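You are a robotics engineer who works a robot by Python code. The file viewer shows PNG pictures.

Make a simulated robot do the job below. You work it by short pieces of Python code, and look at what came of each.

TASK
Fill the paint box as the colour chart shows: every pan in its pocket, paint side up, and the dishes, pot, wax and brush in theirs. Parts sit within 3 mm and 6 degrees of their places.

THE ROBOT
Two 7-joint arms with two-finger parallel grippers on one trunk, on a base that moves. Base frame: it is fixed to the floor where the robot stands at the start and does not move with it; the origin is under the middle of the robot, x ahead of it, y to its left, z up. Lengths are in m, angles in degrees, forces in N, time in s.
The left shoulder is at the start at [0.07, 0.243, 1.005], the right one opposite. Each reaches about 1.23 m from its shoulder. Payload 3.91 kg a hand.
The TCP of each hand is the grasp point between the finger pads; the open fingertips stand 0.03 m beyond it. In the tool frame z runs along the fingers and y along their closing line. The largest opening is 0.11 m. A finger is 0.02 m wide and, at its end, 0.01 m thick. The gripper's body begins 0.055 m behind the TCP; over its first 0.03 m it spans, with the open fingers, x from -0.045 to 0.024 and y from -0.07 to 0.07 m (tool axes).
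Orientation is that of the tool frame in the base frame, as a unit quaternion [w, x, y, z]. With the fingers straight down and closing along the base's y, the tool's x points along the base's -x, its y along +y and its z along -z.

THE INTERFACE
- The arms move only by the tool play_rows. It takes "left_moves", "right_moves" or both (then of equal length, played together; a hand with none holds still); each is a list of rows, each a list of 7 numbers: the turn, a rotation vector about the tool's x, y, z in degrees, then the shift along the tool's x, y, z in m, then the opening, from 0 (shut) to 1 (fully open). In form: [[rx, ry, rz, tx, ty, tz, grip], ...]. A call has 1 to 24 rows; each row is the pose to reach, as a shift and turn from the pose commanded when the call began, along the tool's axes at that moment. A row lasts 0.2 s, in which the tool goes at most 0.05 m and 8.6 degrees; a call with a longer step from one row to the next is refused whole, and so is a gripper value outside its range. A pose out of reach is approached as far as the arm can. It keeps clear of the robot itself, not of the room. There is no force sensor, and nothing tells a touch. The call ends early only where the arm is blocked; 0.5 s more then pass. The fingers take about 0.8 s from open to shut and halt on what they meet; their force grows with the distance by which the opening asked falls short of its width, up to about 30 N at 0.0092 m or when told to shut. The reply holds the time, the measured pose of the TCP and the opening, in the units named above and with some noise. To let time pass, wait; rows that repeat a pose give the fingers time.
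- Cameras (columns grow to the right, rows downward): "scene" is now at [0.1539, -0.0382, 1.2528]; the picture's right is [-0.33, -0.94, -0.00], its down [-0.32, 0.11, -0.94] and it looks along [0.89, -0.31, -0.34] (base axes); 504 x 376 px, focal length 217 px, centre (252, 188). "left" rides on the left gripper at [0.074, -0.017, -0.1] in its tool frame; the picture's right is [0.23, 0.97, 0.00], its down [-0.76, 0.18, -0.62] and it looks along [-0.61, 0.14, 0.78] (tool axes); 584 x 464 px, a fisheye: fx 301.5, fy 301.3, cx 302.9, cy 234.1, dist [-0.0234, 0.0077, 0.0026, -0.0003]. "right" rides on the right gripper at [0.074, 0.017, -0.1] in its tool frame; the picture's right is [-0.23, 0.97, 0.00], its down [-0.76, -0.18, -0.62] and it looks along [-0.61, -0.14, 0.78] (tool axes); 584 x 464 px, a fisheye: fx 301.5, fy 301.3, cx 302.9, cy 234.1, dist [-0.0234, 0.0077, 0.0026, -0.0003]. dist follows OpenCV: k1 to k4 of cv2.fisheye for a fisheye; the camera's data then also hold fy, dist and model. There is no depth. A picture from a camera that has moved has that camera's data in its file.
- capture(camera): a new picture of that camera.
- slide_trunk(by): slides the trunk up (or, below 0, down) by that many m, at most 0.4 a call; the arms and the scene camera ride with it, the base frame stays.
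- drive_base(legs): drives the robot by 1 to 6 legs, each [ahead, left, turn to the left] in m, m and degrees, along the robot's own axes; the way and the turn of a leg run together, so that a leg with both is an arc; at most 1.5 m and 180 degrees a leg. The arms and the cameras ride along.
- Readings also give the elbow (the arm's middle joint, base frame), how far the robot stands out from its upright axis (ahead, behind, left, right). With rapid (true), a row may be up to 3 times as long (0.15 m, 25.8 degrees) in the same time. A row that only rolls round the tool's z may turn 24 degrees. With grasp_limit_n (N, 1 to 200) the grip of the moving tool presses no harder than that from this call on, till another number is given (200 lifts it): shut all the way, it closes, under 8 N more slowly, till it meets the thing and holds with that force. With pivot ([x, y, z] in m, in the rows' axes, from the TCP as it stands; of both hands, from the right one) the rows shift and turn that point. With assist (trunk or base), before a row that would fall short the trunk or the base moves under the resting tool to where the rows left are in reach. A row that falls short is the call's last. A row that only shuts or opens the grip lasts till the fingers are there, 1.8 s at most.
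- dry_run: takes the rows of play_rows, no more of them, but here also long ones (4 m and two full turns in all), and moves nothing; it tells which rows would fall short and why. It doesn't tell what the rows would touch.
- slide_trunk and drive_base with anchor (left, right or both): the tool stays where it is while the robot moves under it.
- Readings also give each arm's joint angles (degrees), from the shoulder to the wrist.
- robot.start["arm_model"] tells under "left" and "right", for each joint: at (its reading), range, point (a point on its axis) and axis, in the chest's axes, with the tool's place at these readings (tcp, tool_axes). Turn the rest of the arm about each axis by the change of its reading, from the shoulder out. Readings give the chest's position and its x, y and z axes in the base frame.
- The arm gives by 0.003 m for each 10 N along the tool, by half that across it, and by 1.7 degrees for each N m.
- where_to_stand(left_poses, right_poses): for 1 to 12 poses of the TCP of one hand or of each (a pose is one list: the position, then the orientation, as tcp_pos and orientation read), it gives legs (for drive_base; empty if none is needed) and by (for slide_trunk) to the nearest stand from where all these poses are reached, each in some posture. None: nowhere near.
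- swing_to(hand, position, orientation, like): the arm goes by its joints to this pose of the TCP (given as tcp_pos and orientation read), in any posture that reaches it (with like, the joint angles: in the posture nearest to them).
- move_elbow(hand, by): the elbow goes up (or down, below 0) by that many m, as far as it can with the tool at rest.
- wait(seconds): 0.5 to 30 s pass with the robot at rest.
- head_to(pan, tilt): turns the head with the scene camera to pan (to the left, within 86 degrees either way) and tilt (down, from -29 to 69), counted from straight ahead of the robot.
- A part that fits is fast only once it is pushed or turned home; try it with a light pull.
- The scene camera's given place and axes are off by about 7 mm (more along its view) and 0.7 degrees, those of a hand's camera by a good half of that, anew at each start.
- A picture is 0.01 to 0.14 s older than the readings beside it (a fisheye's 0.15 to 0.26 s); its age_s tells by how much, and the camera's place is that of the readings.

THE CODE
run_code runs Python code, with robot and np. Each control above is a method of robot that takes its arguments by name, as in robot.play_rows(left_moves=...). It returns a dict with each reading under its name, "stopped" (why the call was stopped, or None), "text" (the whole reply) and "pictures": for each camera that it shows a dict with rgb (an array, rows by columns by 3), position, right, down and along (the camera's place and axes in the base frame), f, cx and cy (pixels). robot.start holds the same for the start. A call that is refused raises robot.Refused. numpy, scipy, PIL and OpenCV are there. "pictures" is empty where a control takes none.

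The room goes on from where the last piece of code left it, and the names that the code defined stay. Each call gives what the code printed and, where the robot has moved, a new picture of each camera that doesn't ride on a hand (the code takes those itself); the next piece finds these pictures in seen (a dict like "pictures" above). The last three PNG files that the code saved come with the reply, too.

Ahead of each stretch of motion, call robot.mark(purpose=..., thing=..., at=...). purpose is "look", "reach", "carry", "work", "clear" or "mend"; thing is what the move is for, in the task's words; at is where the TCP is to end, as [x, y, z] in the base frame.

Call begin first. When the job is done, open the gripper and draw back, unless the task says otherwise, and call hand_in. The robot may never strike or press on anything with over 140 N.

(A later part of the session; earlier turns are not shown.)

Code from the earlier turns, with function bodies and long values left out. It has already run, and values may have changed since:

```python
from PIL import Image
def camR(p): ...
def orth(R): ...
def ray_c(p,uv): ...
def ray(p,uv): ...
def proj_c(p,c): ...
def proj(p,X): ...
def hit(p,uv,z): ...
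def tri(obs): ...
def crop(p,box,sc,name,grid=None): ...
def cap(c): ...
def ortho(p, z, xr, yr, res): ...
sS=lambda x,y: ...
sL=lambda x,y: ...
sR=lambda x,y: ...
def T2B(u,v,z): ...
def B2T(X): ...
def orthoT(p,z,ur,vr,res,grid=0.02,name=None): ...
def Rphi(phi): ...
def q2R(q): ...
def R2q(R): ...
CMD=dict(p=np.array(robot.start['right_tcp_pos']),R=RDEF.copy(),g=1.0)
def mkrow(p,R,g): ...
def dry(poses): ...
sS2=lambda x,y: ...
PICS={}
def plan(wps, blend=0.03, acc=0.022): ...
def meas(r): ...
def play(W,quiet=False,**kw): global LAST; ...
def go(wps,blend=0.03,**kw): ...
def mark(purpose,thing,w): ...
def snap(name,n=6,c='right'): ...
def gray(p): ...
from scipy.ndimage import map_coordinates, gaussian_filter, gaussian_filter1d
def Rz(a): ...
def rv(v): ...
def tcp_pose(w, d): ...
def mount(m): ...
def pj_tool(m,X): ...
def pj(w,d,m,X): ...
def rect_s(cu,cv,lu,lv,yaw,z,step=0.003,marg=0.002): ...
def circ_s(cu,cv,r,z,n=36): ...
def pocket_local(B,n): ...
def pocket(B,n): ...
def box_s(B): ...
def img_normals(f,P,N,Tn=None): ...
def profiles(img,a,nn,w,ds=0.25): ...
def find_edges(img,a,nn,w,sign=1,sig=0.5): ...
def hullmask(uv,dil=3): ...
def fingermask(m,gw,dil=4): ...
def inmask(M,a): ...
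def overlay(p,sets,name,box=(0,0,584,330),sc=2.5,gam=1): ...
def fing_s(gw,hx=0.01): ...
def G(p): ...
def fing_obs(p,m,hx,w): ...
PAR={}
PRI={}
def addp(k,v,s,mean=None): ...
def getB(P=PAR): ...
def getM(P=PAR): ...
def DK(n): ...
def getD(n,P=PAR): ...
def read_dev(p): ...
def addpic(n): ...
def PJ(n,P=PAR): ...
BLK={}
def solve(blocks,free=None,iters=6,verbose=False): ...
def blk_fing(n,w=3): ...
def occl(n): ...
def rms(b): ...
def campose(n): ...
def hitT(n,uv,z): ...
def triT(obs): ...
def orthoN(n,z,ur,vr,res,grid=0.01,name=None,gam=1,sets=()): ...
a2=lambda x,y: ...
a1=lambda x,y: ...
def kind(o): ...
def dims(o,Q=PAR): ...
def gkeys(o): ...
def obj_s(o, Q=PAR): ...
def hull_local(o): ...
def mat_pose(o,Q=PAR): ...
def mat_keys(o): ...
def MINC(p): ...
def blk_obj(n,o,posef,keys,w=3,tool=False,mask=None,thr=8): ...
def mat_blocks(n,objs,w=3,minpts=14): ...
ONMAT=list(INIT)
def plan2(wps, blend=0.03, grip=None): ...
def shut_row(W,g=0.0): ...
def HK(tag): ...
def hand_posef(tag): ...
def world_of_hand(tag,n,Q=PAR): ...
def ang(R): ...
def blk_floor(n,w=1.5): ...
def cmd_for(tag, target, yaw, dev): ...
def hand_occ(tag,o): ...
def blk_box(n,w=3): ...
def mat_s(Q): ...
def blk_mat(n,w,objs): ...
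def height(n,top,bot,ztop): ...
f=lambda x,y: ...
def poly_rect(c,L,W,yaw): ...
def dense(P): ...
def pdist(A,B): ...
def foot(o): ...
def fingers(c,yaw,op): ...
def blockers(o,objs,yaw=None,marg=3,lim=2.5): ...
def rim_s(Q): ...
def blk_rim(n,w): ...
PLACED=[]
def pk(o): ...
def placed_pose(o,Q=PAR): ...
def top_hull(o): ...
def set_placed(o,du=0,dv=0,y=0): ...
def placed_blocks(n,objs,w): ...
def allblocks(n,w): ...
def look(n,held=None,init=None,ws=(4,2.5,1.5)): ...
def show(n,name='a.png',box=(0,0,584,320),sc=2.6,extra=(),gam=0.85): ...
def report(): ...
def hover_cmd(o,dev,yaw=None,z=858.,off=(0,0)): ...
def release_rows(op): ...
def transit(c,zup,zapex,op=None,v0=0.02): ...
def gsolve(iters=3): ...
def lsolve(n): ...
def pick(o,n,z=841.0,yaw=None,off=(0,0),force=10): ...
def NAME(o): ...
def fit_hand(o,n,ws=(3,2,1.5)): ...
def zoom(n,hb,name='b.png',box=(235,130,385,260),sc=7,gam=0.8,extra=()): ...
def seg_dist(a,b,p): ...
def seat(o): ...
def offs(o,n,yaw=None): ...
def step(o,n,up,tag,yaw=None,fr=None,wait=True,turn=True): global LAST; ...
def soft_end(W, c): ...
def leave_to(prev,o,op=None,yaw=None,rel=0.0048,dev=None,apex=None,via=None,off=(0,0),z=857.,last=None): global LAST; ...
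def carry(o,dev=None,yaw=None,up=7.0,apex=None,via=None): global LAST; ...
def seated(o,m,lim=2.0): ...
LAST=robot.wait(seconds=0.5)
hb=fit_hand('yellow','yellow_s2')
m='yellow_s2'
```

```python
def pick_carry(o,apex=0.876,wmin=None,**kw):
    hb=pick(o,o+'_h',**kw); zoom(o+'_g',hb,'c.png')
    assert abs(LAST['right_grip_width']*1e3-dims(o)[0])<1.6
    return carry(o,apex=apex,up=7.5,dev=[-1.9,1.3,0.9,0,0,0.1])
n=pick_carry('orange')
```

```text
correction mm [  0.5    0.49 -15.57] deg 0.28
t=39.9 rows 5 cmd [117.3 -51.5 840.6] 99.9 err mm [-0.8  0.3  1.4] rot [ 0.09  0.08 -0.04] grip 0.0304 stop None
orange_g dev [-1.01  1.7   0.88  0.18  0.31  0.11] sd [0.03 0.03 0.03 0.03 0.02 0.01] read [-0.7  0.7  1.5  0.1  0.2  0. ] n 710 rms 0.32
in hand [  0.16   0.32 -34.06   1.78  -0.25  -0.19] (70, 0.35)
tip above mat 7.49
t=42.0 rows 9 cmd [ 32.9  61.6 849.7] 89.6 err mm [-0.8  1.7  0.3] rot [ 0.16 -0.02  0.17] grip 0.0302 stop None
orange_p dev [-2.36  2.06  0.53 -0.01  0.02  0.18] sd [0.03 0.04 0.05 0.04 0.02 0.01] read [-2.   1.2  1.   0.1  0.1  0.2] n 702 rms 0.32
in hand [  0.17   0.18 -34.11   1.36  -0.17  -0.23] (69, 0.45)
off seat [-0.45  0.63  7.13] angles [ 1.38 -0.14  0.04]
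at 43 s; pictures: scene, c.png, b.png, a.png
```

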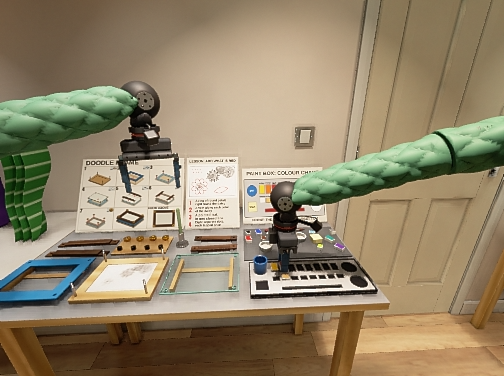

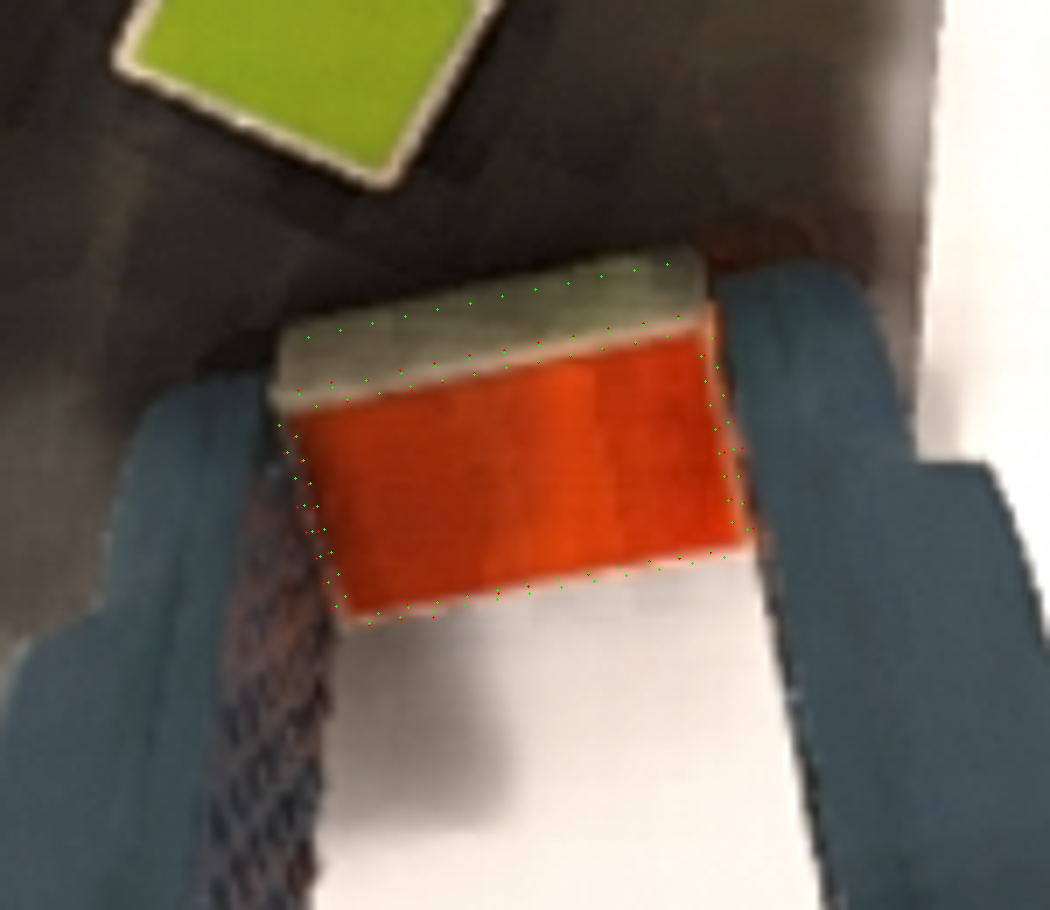

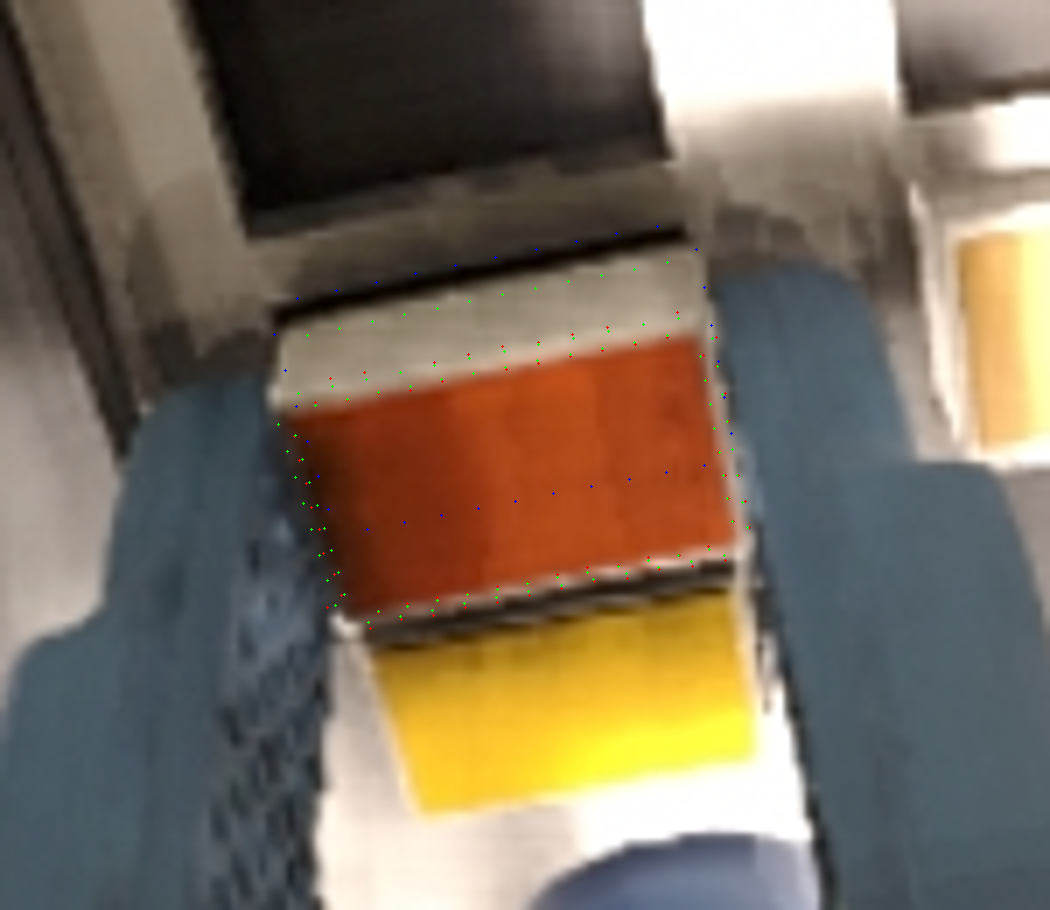

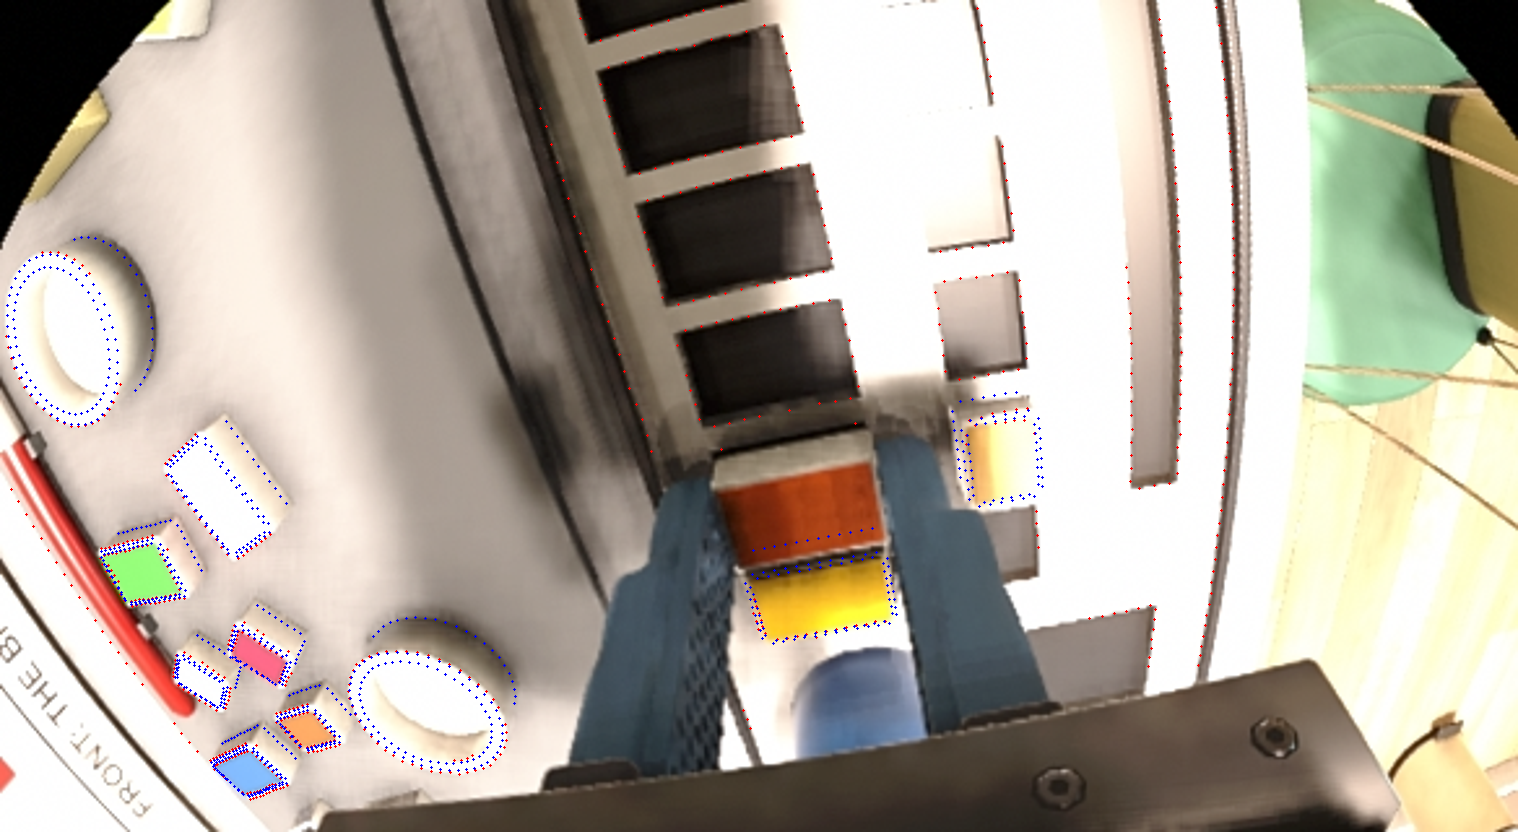

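```python
def isbox(b): return ('o' not in b and 'Mz' not in b['keys']) or any(k.endswith('.pu') for k in b['keys'])
def boxshift(n):
    sv={k:PAR[k] for k in DK(n)+['Bu','Bv','Byaw']}
    solve(BLK[n],free=lambda k:k in sv,iters=10)
    d=[round(PAR[k]-sv[k],2) for k in ['Bu','Bv','Byaw']]; r=np.concatenate([b['f'](PAR) for b in BLK[n]]); dd=getD(n)
    PAR.update(sv); return d,round(np.median(np.abs(r))*1.48,2),dd
for n in ['pot_j','ochre_p2','yellow_p','yellow_s2','orange_h','orange_g','orange_p']: print(n,boxshift(n))
print([np.round([PAR[k] for k in pk(o)],2) for o in PLACED])
```

```text
pot_j ([np.float64(0.05), np.float64(-0.05), np.float64(0.03)], np.float64(0.18), array([-0.4791,  1.5422,  0.6001, -0.0643,  0.2942,  0.0752]))
ochre_p2 ([np.float64(-0.01), np.float64(-0.03), np.float64(0.01)], np.float64(0.22), array([-2.9674,  0.7082,  1.1267,  0.0206, -0.0619,  0.1482]))
yellow_p ([np.float64(0.05), np.float64(-0.05), np.float64(0.03)], np.float64(0.18), array([-2.1527,  1.1129,  1.0376,  0.0439, -0.0227,  0.144 ]))
yellow_s2 ([np.float64(0.04), np.float64(-0.08), np.float64(0.05)], np.float64(0.2), array([-1.8622,  1.1922,  0.8363,  0.0578,  0.0385,  0.0771]))
orange_h ([np.float64(0.63), np.float64(0.06), np.float64(-0.3)], np.float64(0.25), array([-2.0717,  1.1407,  0.1913, -0.0162, -0.0087, -0.1836]))
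orange_g ([np.float64(0.51), np.float64(0.07), np.float64(-0.22)], np.float64(0.25), array([-0.945 ,  1.7708,  0.7382,  0.1126,  0.2819,  0.0686]))
orange_p ([np.float64(0.66), np.float64(-0.24), np.float64(-0.12)], np.float64(0.16), array([-1.7027,  1.8407,  0.3686,  0.0659,  0.0862,  0.2843]))
[array([ 0.34, -0.03,  0.  ,  0.05]), array([-0.03,  0.2 , -0.02,  0.22]), array([ 0.62,  0.71, -0.25,  0.06])]
at 43 s; pictures: none, as the robot has not moved
```

```python
# rim height from the old pictures (box still at its first place)
for n in ['pot_g','pot_k','ochre_p2','yellow_p']:
    c=campose(n)[0]*1e3; Rb=Rz(PAR['Byaw']); cl=Rb.T@(c-[PAR['Bu'],PAR['Bv'],PAR['Bz']])
    for side in ['front','left','back']:
        if side=='front': s=np.arange(-70,-57,0.25); pts=lambda t:np.stack([s,0*s+t,0*s],1); ts=np.arange(-20,20,2.)+cl[1]+20; dist=cl[0]+61.7
        elif side=='back': s=np.arange(55,68,0.25); pts=lambda t:np.stack([s,0*s+t,0*s],1); ts=np.arange(-20,20,2.)+cl[1]; dist=60-cl[0]
        else: s=np.arange(159,172,0.25); pts=lambda t:np.stack([0*s+t,s,0*s],1); ts=np.arange(-55,-35,2.); dist=162.7-cl[1]
        if side=='left' and n!='pot_k': continue
        pr=[]
        for t in ts:
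            uv=PJ(n)((pts(t)@Rb.T+[PAR['Bu'],PAR['Bv'],PAR['Bz']])*1e-3); pr.append(map_coordinates(G(PICS[n]),[uv[:,1],uv[:,0]],order=1))
        print(n,side,'tan %.2f'%(dist/cl[2]),'from',s[0],np.round(np.mean(pr,0)[::2]).astype(int))
```

```text
pot_g front tan 1.17 from -70.0 [  0   0  13  22  33  41  55  70  88  67  48  38  35  42  66 109 159 188 198 201 202 203 206 208 211 214]
pot_g back tan -0.35 from 55.0 [191 191 191 191 191 191 191 191 187 142 156 189 191 175  89  42  52  53  50  58  52  36  36  47  55  57]
pot_k front tan 0.52 from -70.0 [255 255 255 255 254 255 251 198 138 162 185 201 169  87  52  94 202 253 255 255 255 255 255 255 255 254]
pot_k left tan 0.72 from 159.0 [255 255 254 254 254 255 255 247 202 115  54  49  80 111 119 117 127 168 218 249 255 255 255 255 255 255]
pot_k back tan 0.30 from 55.0 [106 101  89  72  59  54  51  47  39  37  36  22  12  18  28  31  30  26  39  79  96  97 100 105 108 111]
ochre_p2 front tan 0.26 from -70.0 [255 255 254 255 254 254 255 255 249 172 167 238 249 235 128  85 193 254 255 255 255 255 255 255 255 255]
ochre_p2 back tan 0.59 from 55.0 [247 245 243 237 230 222 216 210 207 204 168  89  29  17  45  83  87  74  65  76 151 225 242 241 241 243]
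yellow_p front tan 0.57 from -70.0 [255 255 255 254 255 255 244 170 137 164 179 191 140  68  49  91 201 253 255 255 255 255 255 255 255 255]
yellow_p back tan 0.29 from 55.0 [109 106  97  80  63  55  52  48  40  36  36  24  13  17  27  30  29  25  35  70  83  84  89  95  98 101]
at 43 s; pictures: none, as the robot has not moved
```

```python
BP=['Bu','Bv','Byaw']
def pin_box(s=0.4):
    for k in BP: PRI[k]=(PAR[k],s if k!='Byaw' else s*0.35)
for n_ in list(BLK): BLK[n_]=[b for b in BLK[n_] if not isbox(b)]
for o in ['yellow','ochre']: PAR[o+'.pu']=0; PAR[o+'.pv']=0.1
def relook(n,ws=(2.5,1.5)):
    pin_box()
    for w in ws:
        bl=allblocks(n,w); objs={b['o'] for b in bl if any(k.endswith('.pu') for k in b['keys'])}
        fr=set(DK(n)+BP+sum([pk(o) for o in objs],[])) if w<3 else set(DK(n))
        sd=solve(bl,free=lambda k:k in fr)
    BLK[n]=bl; d1,d2=read_dev(PICS[n]); r=np.concatenate([b['f'](PAR) for b in bl])
    print(n,'dev',np.round(getD(n),2),'sd',np.round([sd[k] for k in DK(n)[:3]],2),'read',np.round((d1+d2)/2,1)[:3],'box',np.round([PAR[k] for k in BP],2),'n',len(r),'rms %.2f'%(np.median(np.abs(r))*1.48))
def look(n,held=None,init=None,ws=(4,2.5,1.5)):
    p=snap(n); addpic(n); p['onmat']=list(ONMAT); p['placed']=list(PLACED); p['filled']=[]
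    p['occ']=[top_hull(o) for o in PLACED if o!='brush']+([brush_hull()] if 'brush' in PLACED else []); p['occ_tool']=[hand_occ(held,held)] if held else []
    if init is not None:
        for k,v in zip(DK(n),init): PAR[k]=v
    relook(n,ws); return p
def lsolve(n):
    objs={b['o'] for b in BLK[n] if 'o' in b and not isbox(b)}
    bl=BLK[n]+[b for m_,B in BLK.items() if m_!=n for b in B if b.get('o') in objs and not isbox(b)]
    return solve(bl,free=lambda k:k in DK(n)+BP or (k.split('.')[0] in objs and k.split('.')[1] in('u','v','y')),iters=4)
relook('orange_p'); relook('orange_p'); print(offs('orange','orange_p'),[np.round([PAR[k] for k in pk(o)],2) for o in PLACED])
def insert(o,n,up,du=0.,yaw=None):
    global LAST
    d,a=offs(o,n,yaw); w0=CMD['w'].copy(); c=w0.copy(); c[:3]-=(d-[du,0,up])*1e-3
    if abs(a[2])>0.7 and kind(o) in('pan','wax'): c[3]-=a[2]
    mouth=5.9-d[2]   # way down that is still free
    W=[]
    for z in [w0[2]+min(mouth,0)*0.5e-3,w0[2]+(min(mouth,0)-0.9)*1e-3,c[2]]:
        w=c.copy(); w[2]=max(z,c[2]); W.append(w)
    play(W); LAST=robot.wait(seconds=0.5)
    m=o+'_s'; look(m,held=o,init=getD(n),ws=(4,2.5,1.5)); hb=fit_hand(o,m,(2.5,1.5))
    d,a=offs(o,m,yaw); print('off seat',np.round(d,2),'angles',np.round(a,2))
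    zoom(m,hb,'b.png')
    ok=d[2]<up+1.0 and np.abs(d[:2]).max()<1.2 and np.abs(a[:2]).max()<3.5
    print('in pocket' if ok else 'NOT IN'); return m,ok
m,ok=insert('orange','orange_p',2.0,du=-0.1)
```

```text
orange_p dev [-1.72  1.89  0.35  0.05  0.08  0.27] sd [0.1  0.13 0.05] read [-2.   1.2  1. ] box [-2.13 -1.55 -0.67] n 720 rms 0.17
orange_p dev [-1.68  1.89  0.34  0.06  0.08  0.27] sd [0.1  0.13 0.05] read [-2.   1.2  1. ] box [-2.09 -1.56 -0.68] n 721 rms 0.18
(array([-0.6698,  0.7615,  6.8923]), array([ 1.4176, -0.0992,  0.286 ])) [array([ 0.34, -0.03,  0.  ,  0.05]), array([-0.34,  0.24,  0.61,  0.03]), array([0.25, 0.55, 0.16, 0.07])]
t=43.5 rows 3 cmd [ 33.4  60.9 844.8] 89.6 err mm [-1.8  2.   0.5] rot [0.09 0.07 0.17] grip 0.0302 stop None
orange_s dev [-1.74  2.24  1.22  0.05  0.04  0.23] sd [0.11 0.13 0.05] read [-1.9  2.4  1.1] box [-2.19 -1.49 -0.71] n 704 rms 0.20
in hand [  0.16   0.17 -34.11   1.17  -0.12  -0.28] (72, 0.35)
off seat [-0.09  0.29  2.87] angles [ 1.21 -0.09  0.23]
in pocket
at 44 s; pictures: scene, b.png
```

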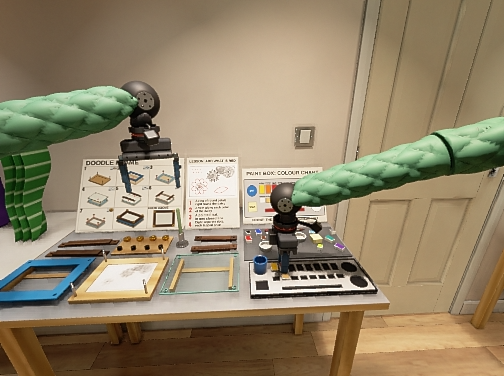

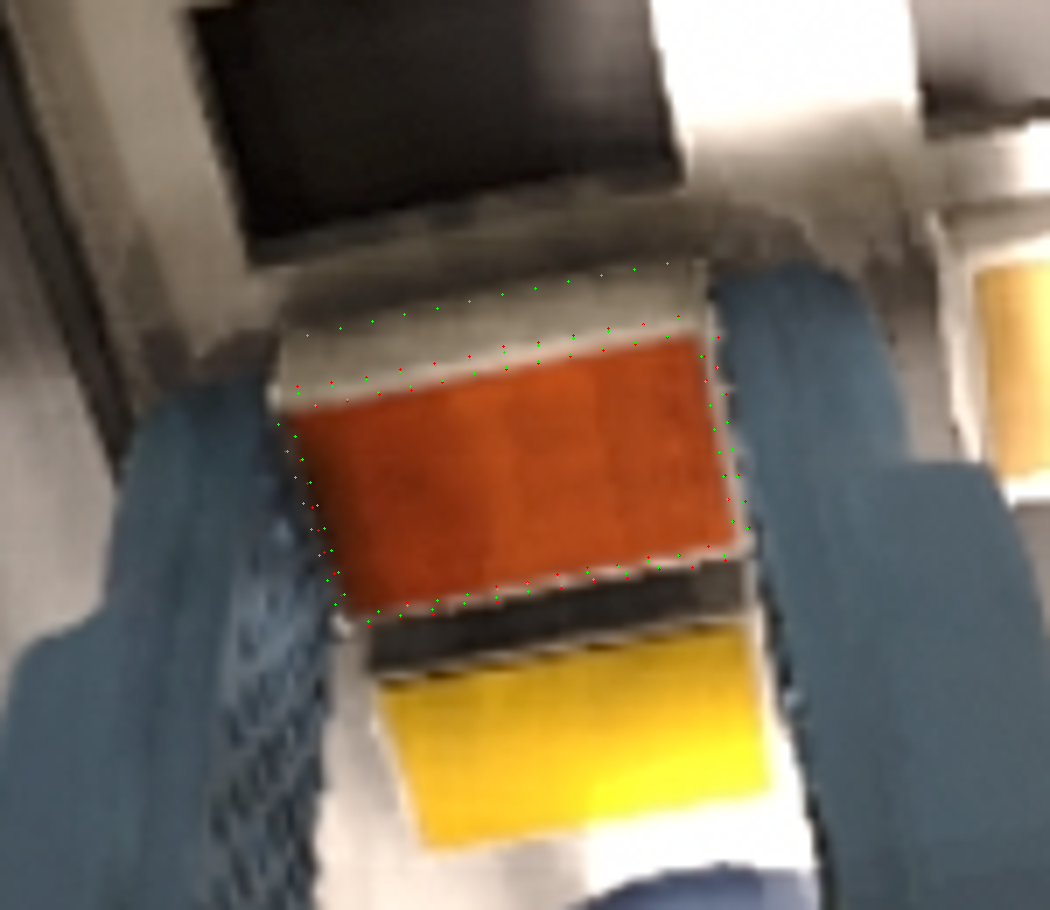

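```python
def leave_to(prev,o,last,op=None,yaw=None,rel=0.0034,dev=None,apex=0.872,via=None,off=(0,0),z=857.,up=None):
    global LAST
    w=CMD['w'].copy(); pre=[]
    if prev!='brush':
        d,a=offs(prev,last); set_placed(prev,np.clip(d[0],-.5,.5),np.clip(d[1],-.5,.5),0)
        if up is not None and d[2]-up>0.6: w[2]-=(d[2]-up)*1e-3; pre=[w.copy()]
    w[4]=LAST['right_grip_width']+rel
    mark('clear',NAME(prev),w[:3]+[0,0,0.02]); r=play(pre+[w],quiet=True); print('released at',r['right_grip_width'])
    op=(dims(o)[0]+7.0)*1e-3 if op is None else op
    dev=np.array([-1.6,1.7,0.6,0,0,0.1]) if dev is None else np.array(dev)
    c=hover_cmd(o,dev,yaw,z,off)
    wps=[(w[0],w[1],apex,w[3],0,0.025)]
    if via is not None: wps.append((via[0],via[1],apex,(w[3]+c[3])/2,0,0.045))
    wps+=[(c[0],c[1],max(apex-0.004,0.87),c[3],0,0.045),(c[0],c[1],c[2]+0.002,c[3],0,0.014)]
    W=plan2(wps,blend=[0.014]+([0.04] if via is not None else [])+[0.014])
    i=np.argmax(W[:,2]>0.858)
    if abs(op-w[4])>=0.0033: W[i+1:,4]=op
    e=W[-1].copy(); e[2]=c[2]; W=np.vstack([W,e])
    mark('reach',NAME(o),c-[0,0,0.016,0]); play(W)
    n=o+'_h'; look(n); lsolve(n); show(n)
    print(o,np.round([PAR[k] for k in mat_keys(o)],2),[(b['o'],rms(b)) for b in BLK[n] if b.get('o') in(prev,o)])
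    return n
n=leave_to('orange','red',m,up=2.0,op=0.0372,off=(-0.5,0))
```

```text
released at 0.0335
t=46.7 rows 8 cmd [193.  157.  856.4] 98.9 err mm [1.3 1.7 0.3] rot [0.09 0.08 0.04] grip 0.0374 stop None
red_h dev [0.88 0.83 0.88 0.02 0.23 0.05] sd [0.04 0.05 0.06] read [1.5 2.1 0.3] box [-2.27 -1.43 -0.68] n 511 rms 0.27
red [191.81 158.78   9.01 807.29] [('red', (65, 0.29))]
at 47 s; pictures: scene, a.png
```

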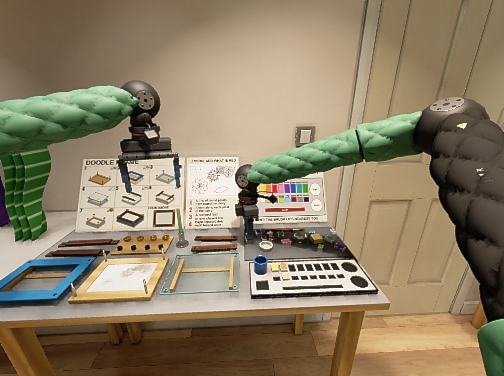

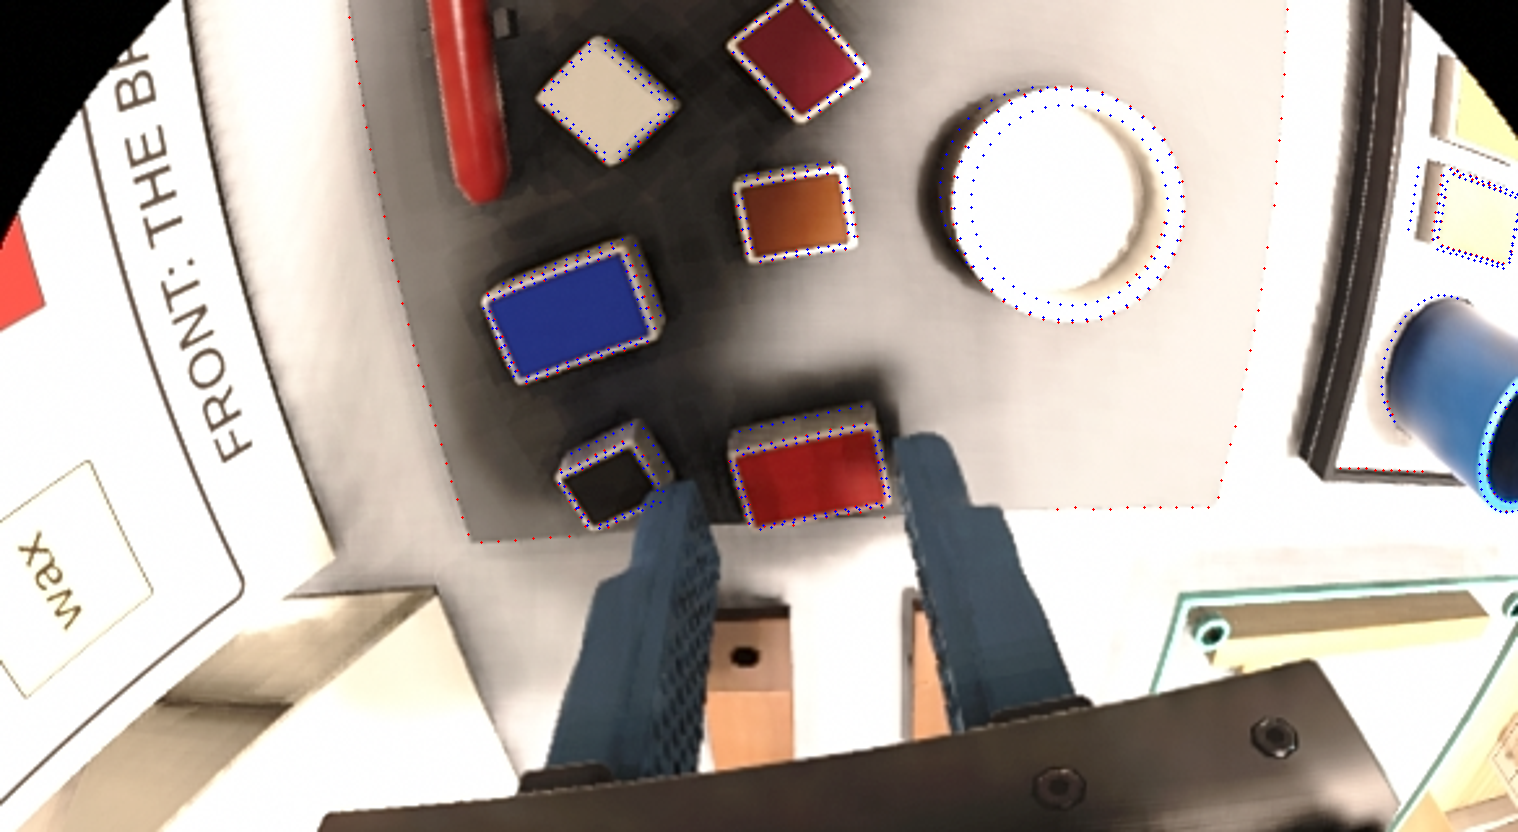

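```python
ps=[cap('right')['rgb'] for i in range(16)]; A=np.mean(ps,0)
c=A[5:72,195:272]; print(c[30:36,35:41].mean((0,1)), A[20:40,205:250,1].round().astype(int)[::3,::1])
lo=np.array([150,140,120]); c=np.clip((c-lo)/70*255,0,255).astype(np.uint8)
Image.fromarray(c).resize((77*14,67*14),Image.BICUBIC).save('a.png')
```

```text
[199.6389 176.2899 148.9809] [[ 22  22  21  21  19  18  18  20  22  24  21  18  16  14  11   8  47 124 174 173 172 176 176 174 175 176 167 154 149 153 155 138 109  76  58  44  22   7   6
    9   9  10   9  12  12]
 [ 21  20  20  20  20  19  19  22  20  16  16  14  11  43 122 179 176 182 184 177 179 177 174 177 174 176 177 177 178 176 166 153 160 159 149 118  84  67  60
   32  12   7   9   9  10]
 [ 23  22  22  21  19  18  17  14  10   6  36 118 167 171 173 177 177 178 176 178 178 176 175 175 176 176 176 175 176 177 176 176 176 170 158 156 158 146 126
   87  75  69  48  20   6]
 [ 20  18  18  16  12  10   7  27  91 167 164 160 169 175 175 176 177 177 178 178 176 175 174 176 176 176 176 176 177 176 176 176 176 175 175 176 172 162 153
  152 148 134 113  86  74]
 [ 17  15  13   8  18  81 159 170 166 170 175 175 177 177 177 178 178 178 178 178 177 176 176 177 176 176 176 177 176 177 176 176 174 175 174 174 175 176 176
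  176 166 153 151 150 134]
 [ 16  14  54 144 172 171 177 176 176 176 176 176 178 176 176 177 178 178 177 178 177 176 176 176 176 176 176 176 176 176 175 175 175 174 175 176 175 176 176
  176 176 175 176 165 159]
 [ 20  74 151 174 171 174 179 178 178 178 176 177 176 176 176 178 178 178 177 177 177 176 176 177 178 177 177 177 176 176 174 174 175 176 175 175 175 176 176
  175 174 175 176 176 177]]
at 47 s; pictures: a.png
```

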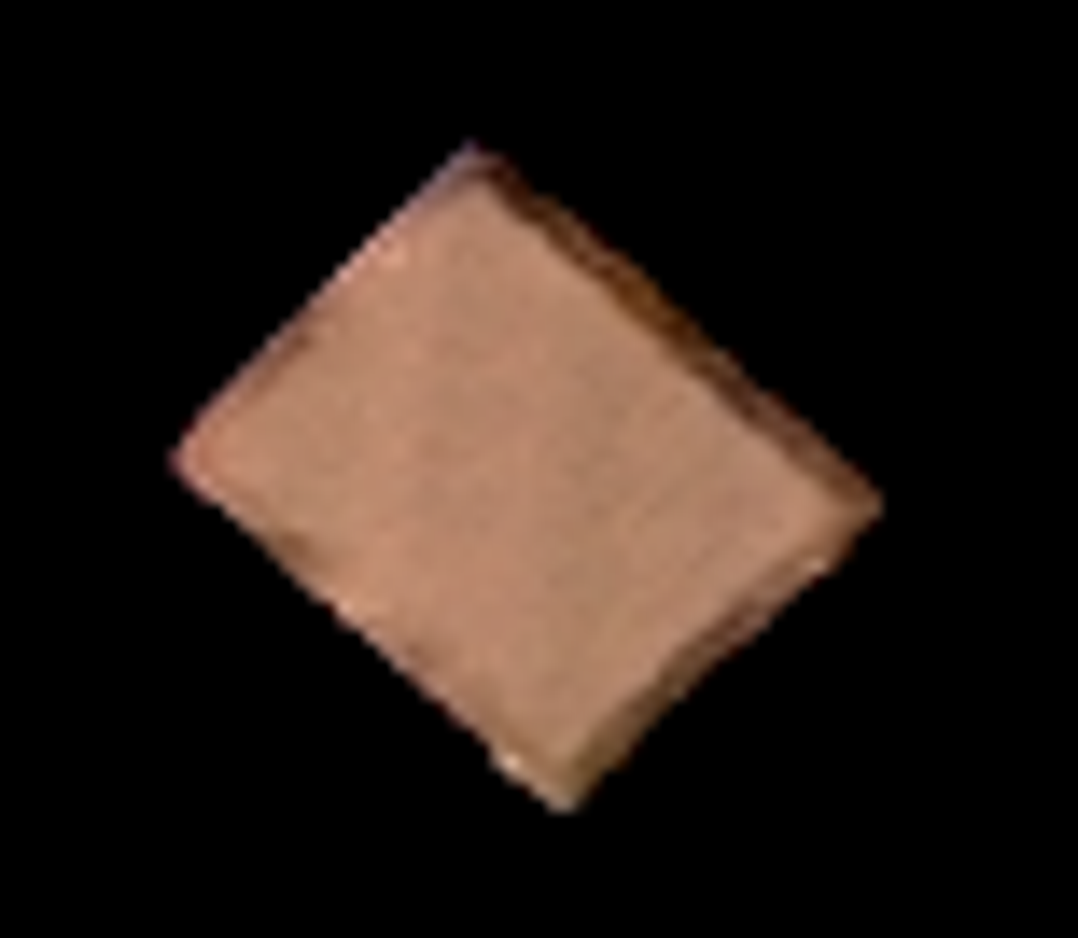

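```python
n=pick_carry('red',z=841.5,off=(-0.3,0))
```

```text
correction mm [ -2.32   0.88 -15.74] deg 0.05
t=48.4 rows 5 cmd [190.6 157.9 840.7] 99.0 err mm [-0.5  0.   1.8] rot [ 0.16 -0.01 -0.01] grip 0.0306 stop None
red_g dev [-0.86  1.69  0.75  0.12  0.34 -0.03] sd [0.04 0.04 0.06] read [-0.5  0.8  1.5] box [-2.25 -1.48 -0.68] n 411 rms 0.27
in hand [  0.08  -0.94 -34.05   1.12  -0.18   0.14] (69, 0.26)
tip above mat 7.39
t=50.8 rows 10 cmd [ 33.3  36.7 849.7] 89.1 err mm [-3.2  1.6  0.6] rot [ 0.14 -0.18  0.09] grip 0.0305 stop None
red_p dev [-2.12  2.    0.92  0.09 -0.03  0.12] sd [0.08 0.14 0.05] read [-2.5  1.6  0.8] box [-2.16 -1.41 -0.71] n 683 rms 0.21
in hand [  0.1   -1.02 -34.06   0.97  -0.11  -0.22] (70, 0.32)
off seat [-0.29  0.62  7.51] angles [ 1.06 -0.15 -0.34]
at 51 s; pictures: scene, c.png, b.png, a.png
```

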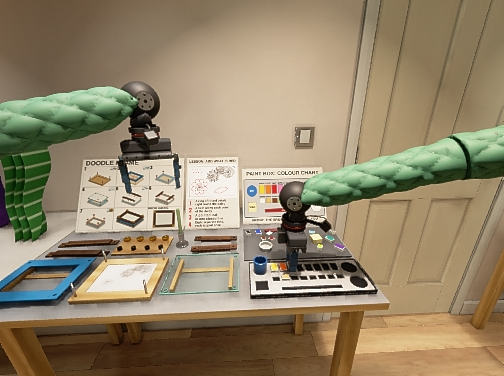

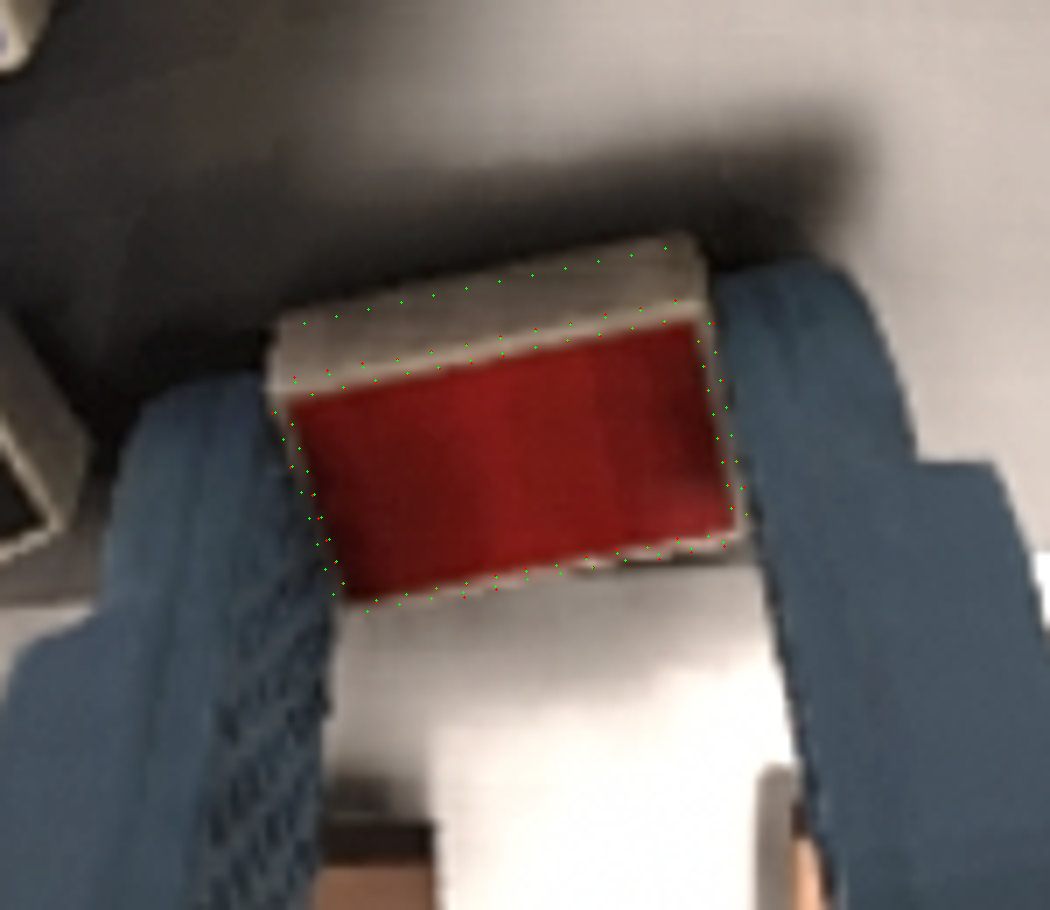

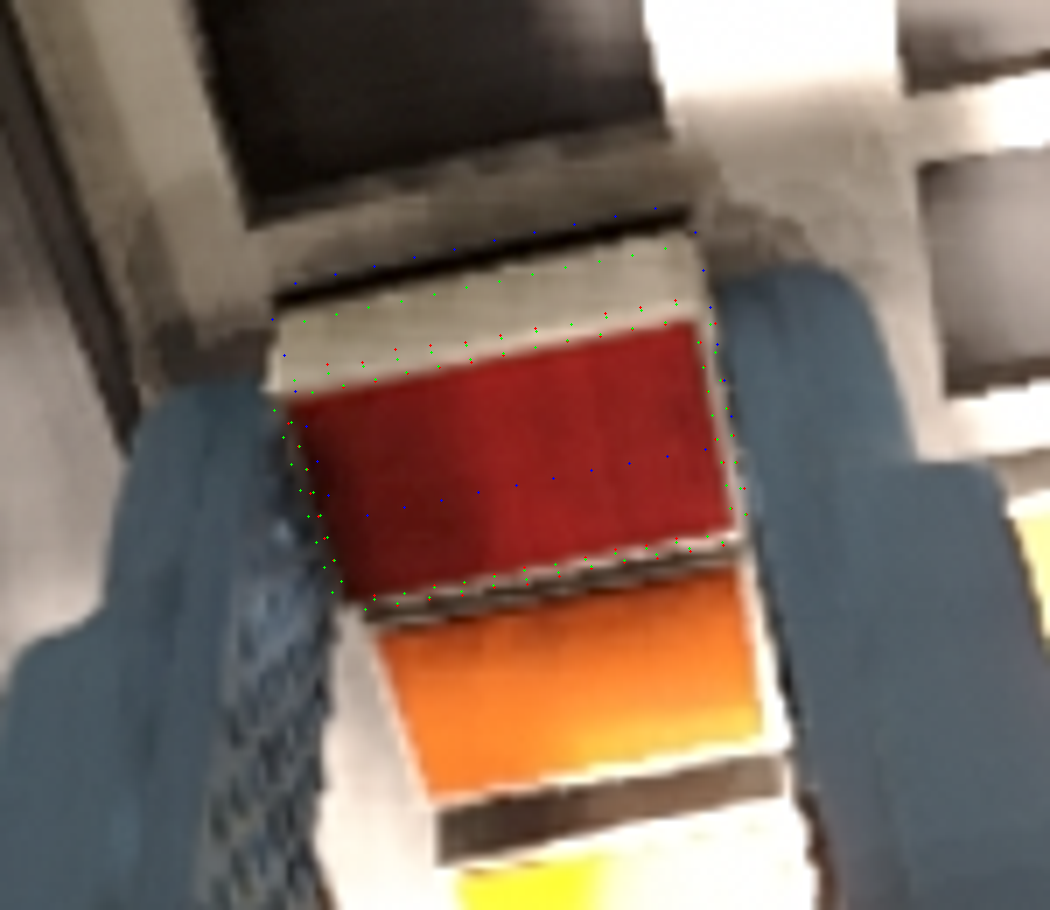

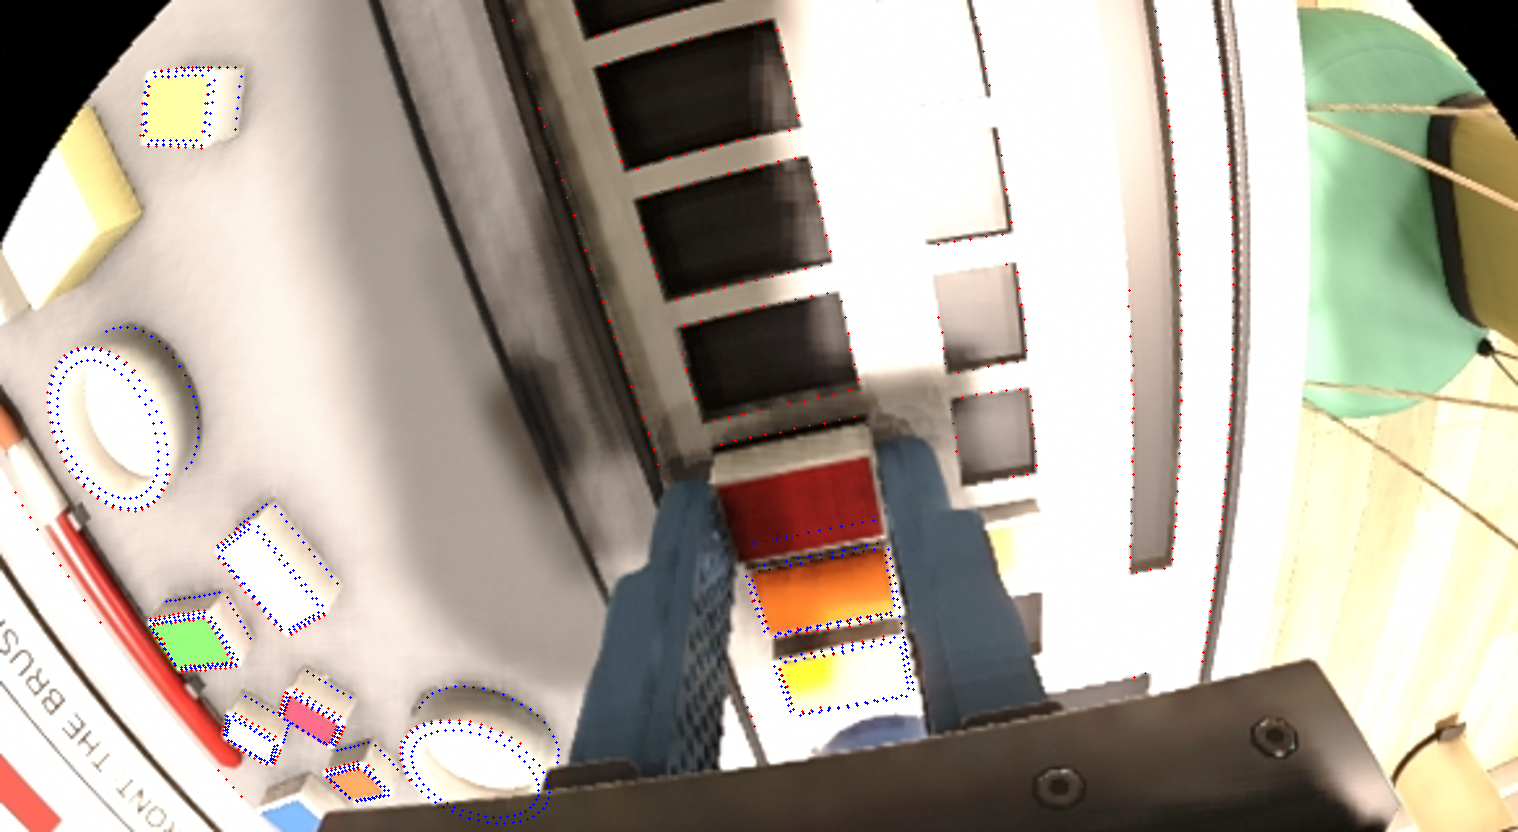

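```python
m,ok=insert('red',n,1.6,du=-0.1); assert ok
print([ (o,np.round([PAR[k] for k in pk(o)],2)) for o in PLACED])
n=leave_to('red','pink',m,up=1.8)
```

```text
t=52.2 rows 3 cmd [ 33.5  36.1 843.7] 89.1 err mm [-1.7  0.9  0.9] rot [ 0.23 -0.12  0.09] grip 0.0305 stop None
red_s dev [-2.19  2.43  0.72  0.11 -0.02  0.11] sd [0.08 0.14 0.05] read [-1.6  1.1  0.9] box [-2.16 -1.45 -0.7 ] n 645 rms 0.21
in hand [  0.11  -0.99 -34.05   0.92  -0.23  -0.06] (74, 0.32)
off seat [-0.17  0.5   1.4 ] angles [ 1.03 -0.26 -0.17]
in pocket
[('pot', array([-0.28,  0.02,  0.  ,  0.01])), ('ochre', array([0.01, 0.25, 0.74, 0.02])), ('yellow', array([0.35, 0.63, 1.51, 0.05])), ('orange', array([0.28, 0.32, 0.38, 0.01]))]
released at 0.0334
t=56.4 rows 13 cmd [169.   24.9 856.4] 10.6 err mm [-0.2  2.6  0.6] rot [ 0.01  0.11 -0.24] grip 0.0371 stop None
pink_h dev [-0.23  1.83 -0.15  0.02  0.21 -0.16] sd [0.04 0.04 0.03] read [-0.4  2.9  0.6] box [-2.16 -1.45 -0.7 ] n 788 rms 0.33
pink [167.43  26.58 -79.3  807.29] [('pink', (77, 0.29))]
at 56 s; pictures: scene, b.png, a.png
```

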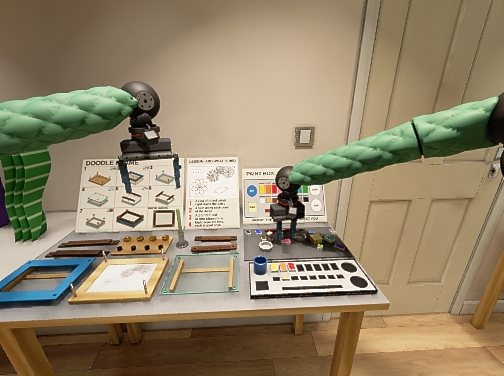

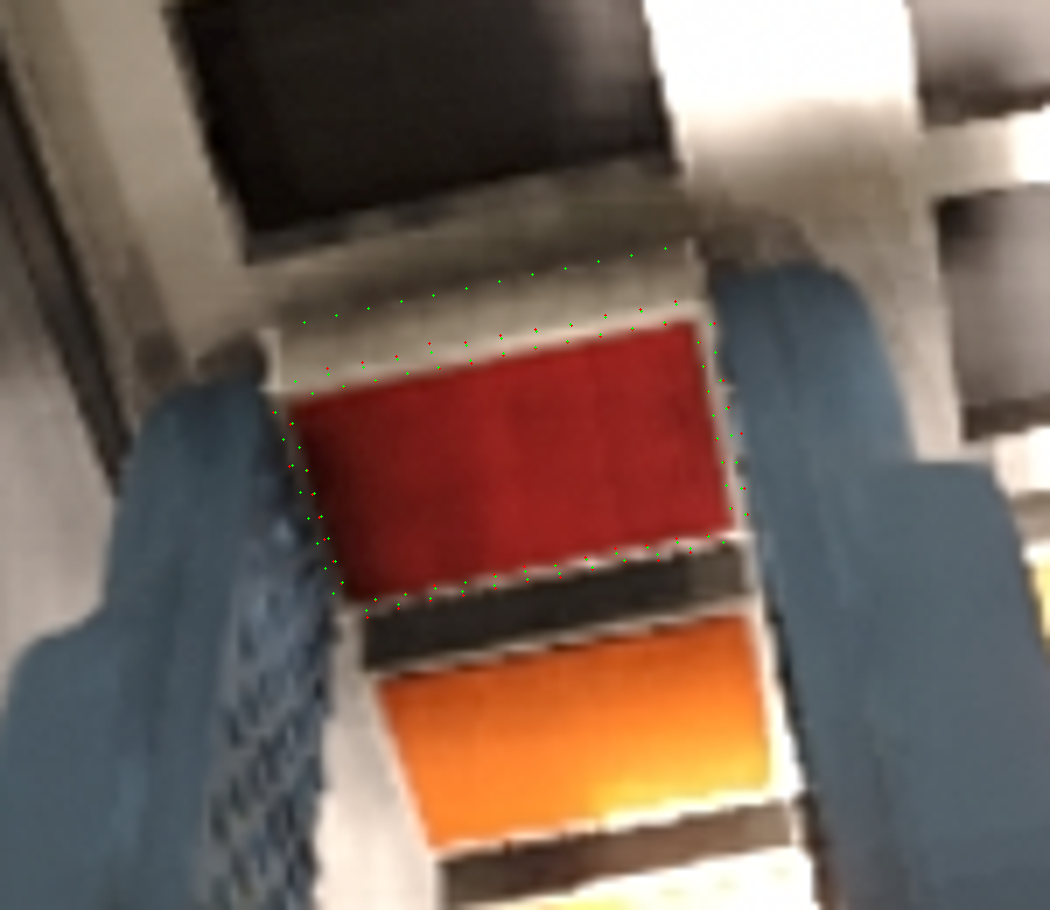

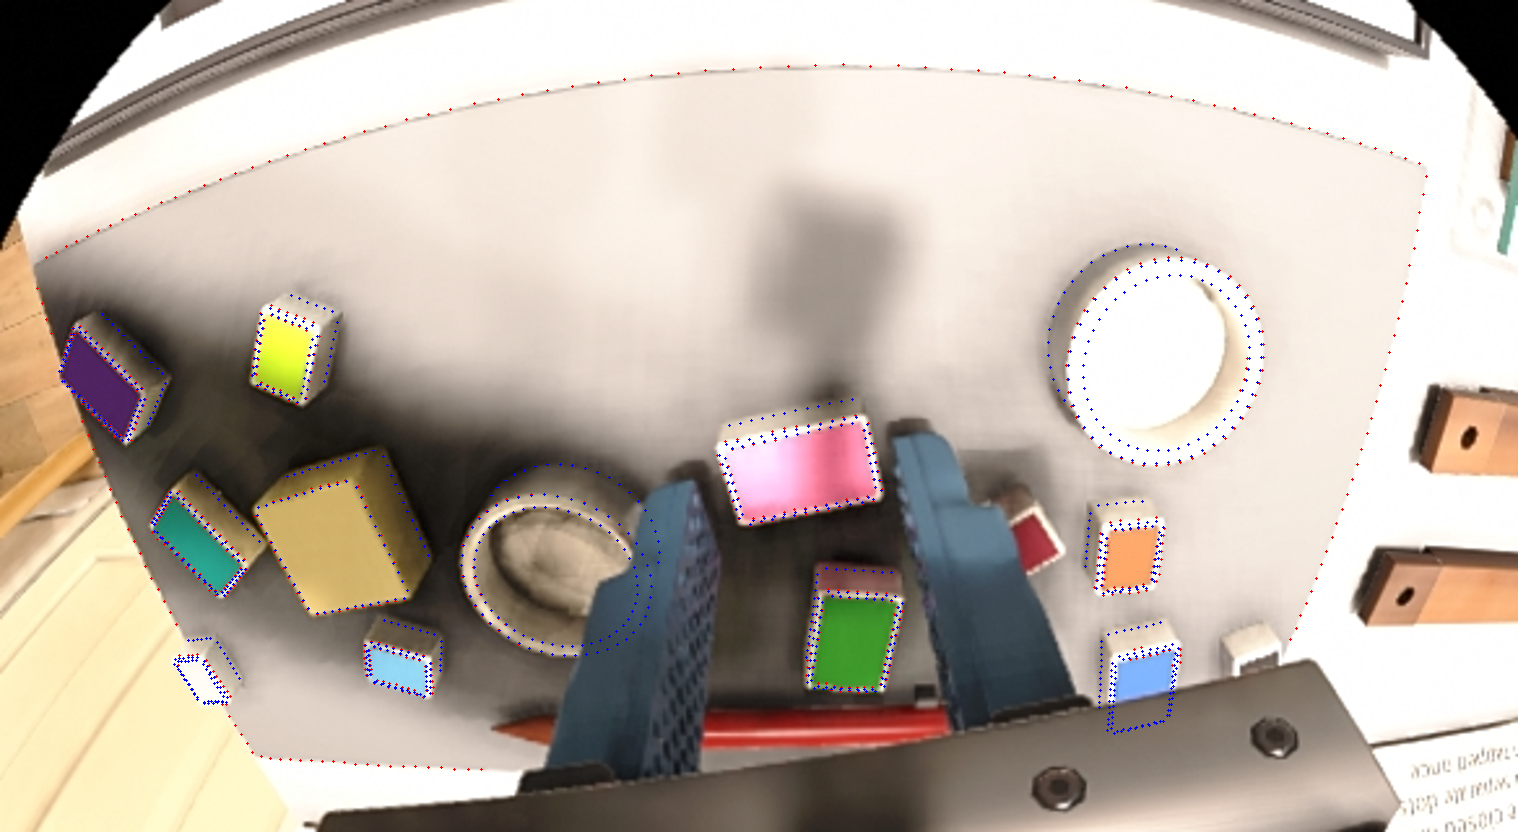

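```python
def pick_carry(o,apex=0.876,dev=[-2.0,2.0,0.8,0,0,0.1],**kw):
    hb=pick(o,o+'_h',**kw); zoom(o+'_g',hb,'c.png')
    assert abs(LAST['right_grip_width']*1e3-dims(o)[0])<1.6
    return carry(o,apex=apex,up=7.5,dev=dev)
n=pick_carry('pink',z=841.3)
```

```text
correction mm [ -1.37  -0.14 -14.93] deg 0.24
t=58.3 rows 5 cmd [167.7  24.7 841.5] 10.9 err mm [-2.4  1.7  1.3] rot [ 0.11 -0.01  0.21] grip 0.0307 stop None
pink_g dev [-0.93  2.15  0.98  0.07  0.03  0.25] sd [0.03 0.04 0.03] read [-1.8  2.   1.2] box [-2.16 -1.45 -0.7 ] n 593 rms 0.27
in hand [  0.07   0.97 -35.15   0.74   0.07  -0.07] (79, 0.35)
tip above mat 8.43
t=61.5 rows 15 cmd [ 33.2   8.2 850.9] 89.3 err mm [-0.6  1.5  0.8] rot [ 0.28  0.21 -0.27] grip 0.0304 stop None
pink_p dev [-0.39  1.66  1.02  0.08  0.29 -0.26] sd [0.09 0.12 0.05] read [-0.2  2.4  1.5] box [-2.12 -1.46 -0.72] n 712 rms 0.24
in hand [  0.1    1.08 -35.11   1.23  -0.11   0.36] (67, 0.36)
off seat [ 1.43 -0.16  7.76] angles [1.32 0.17 0.06]
at 62 s; pictures: scene, c.png, b.png, a.png
```

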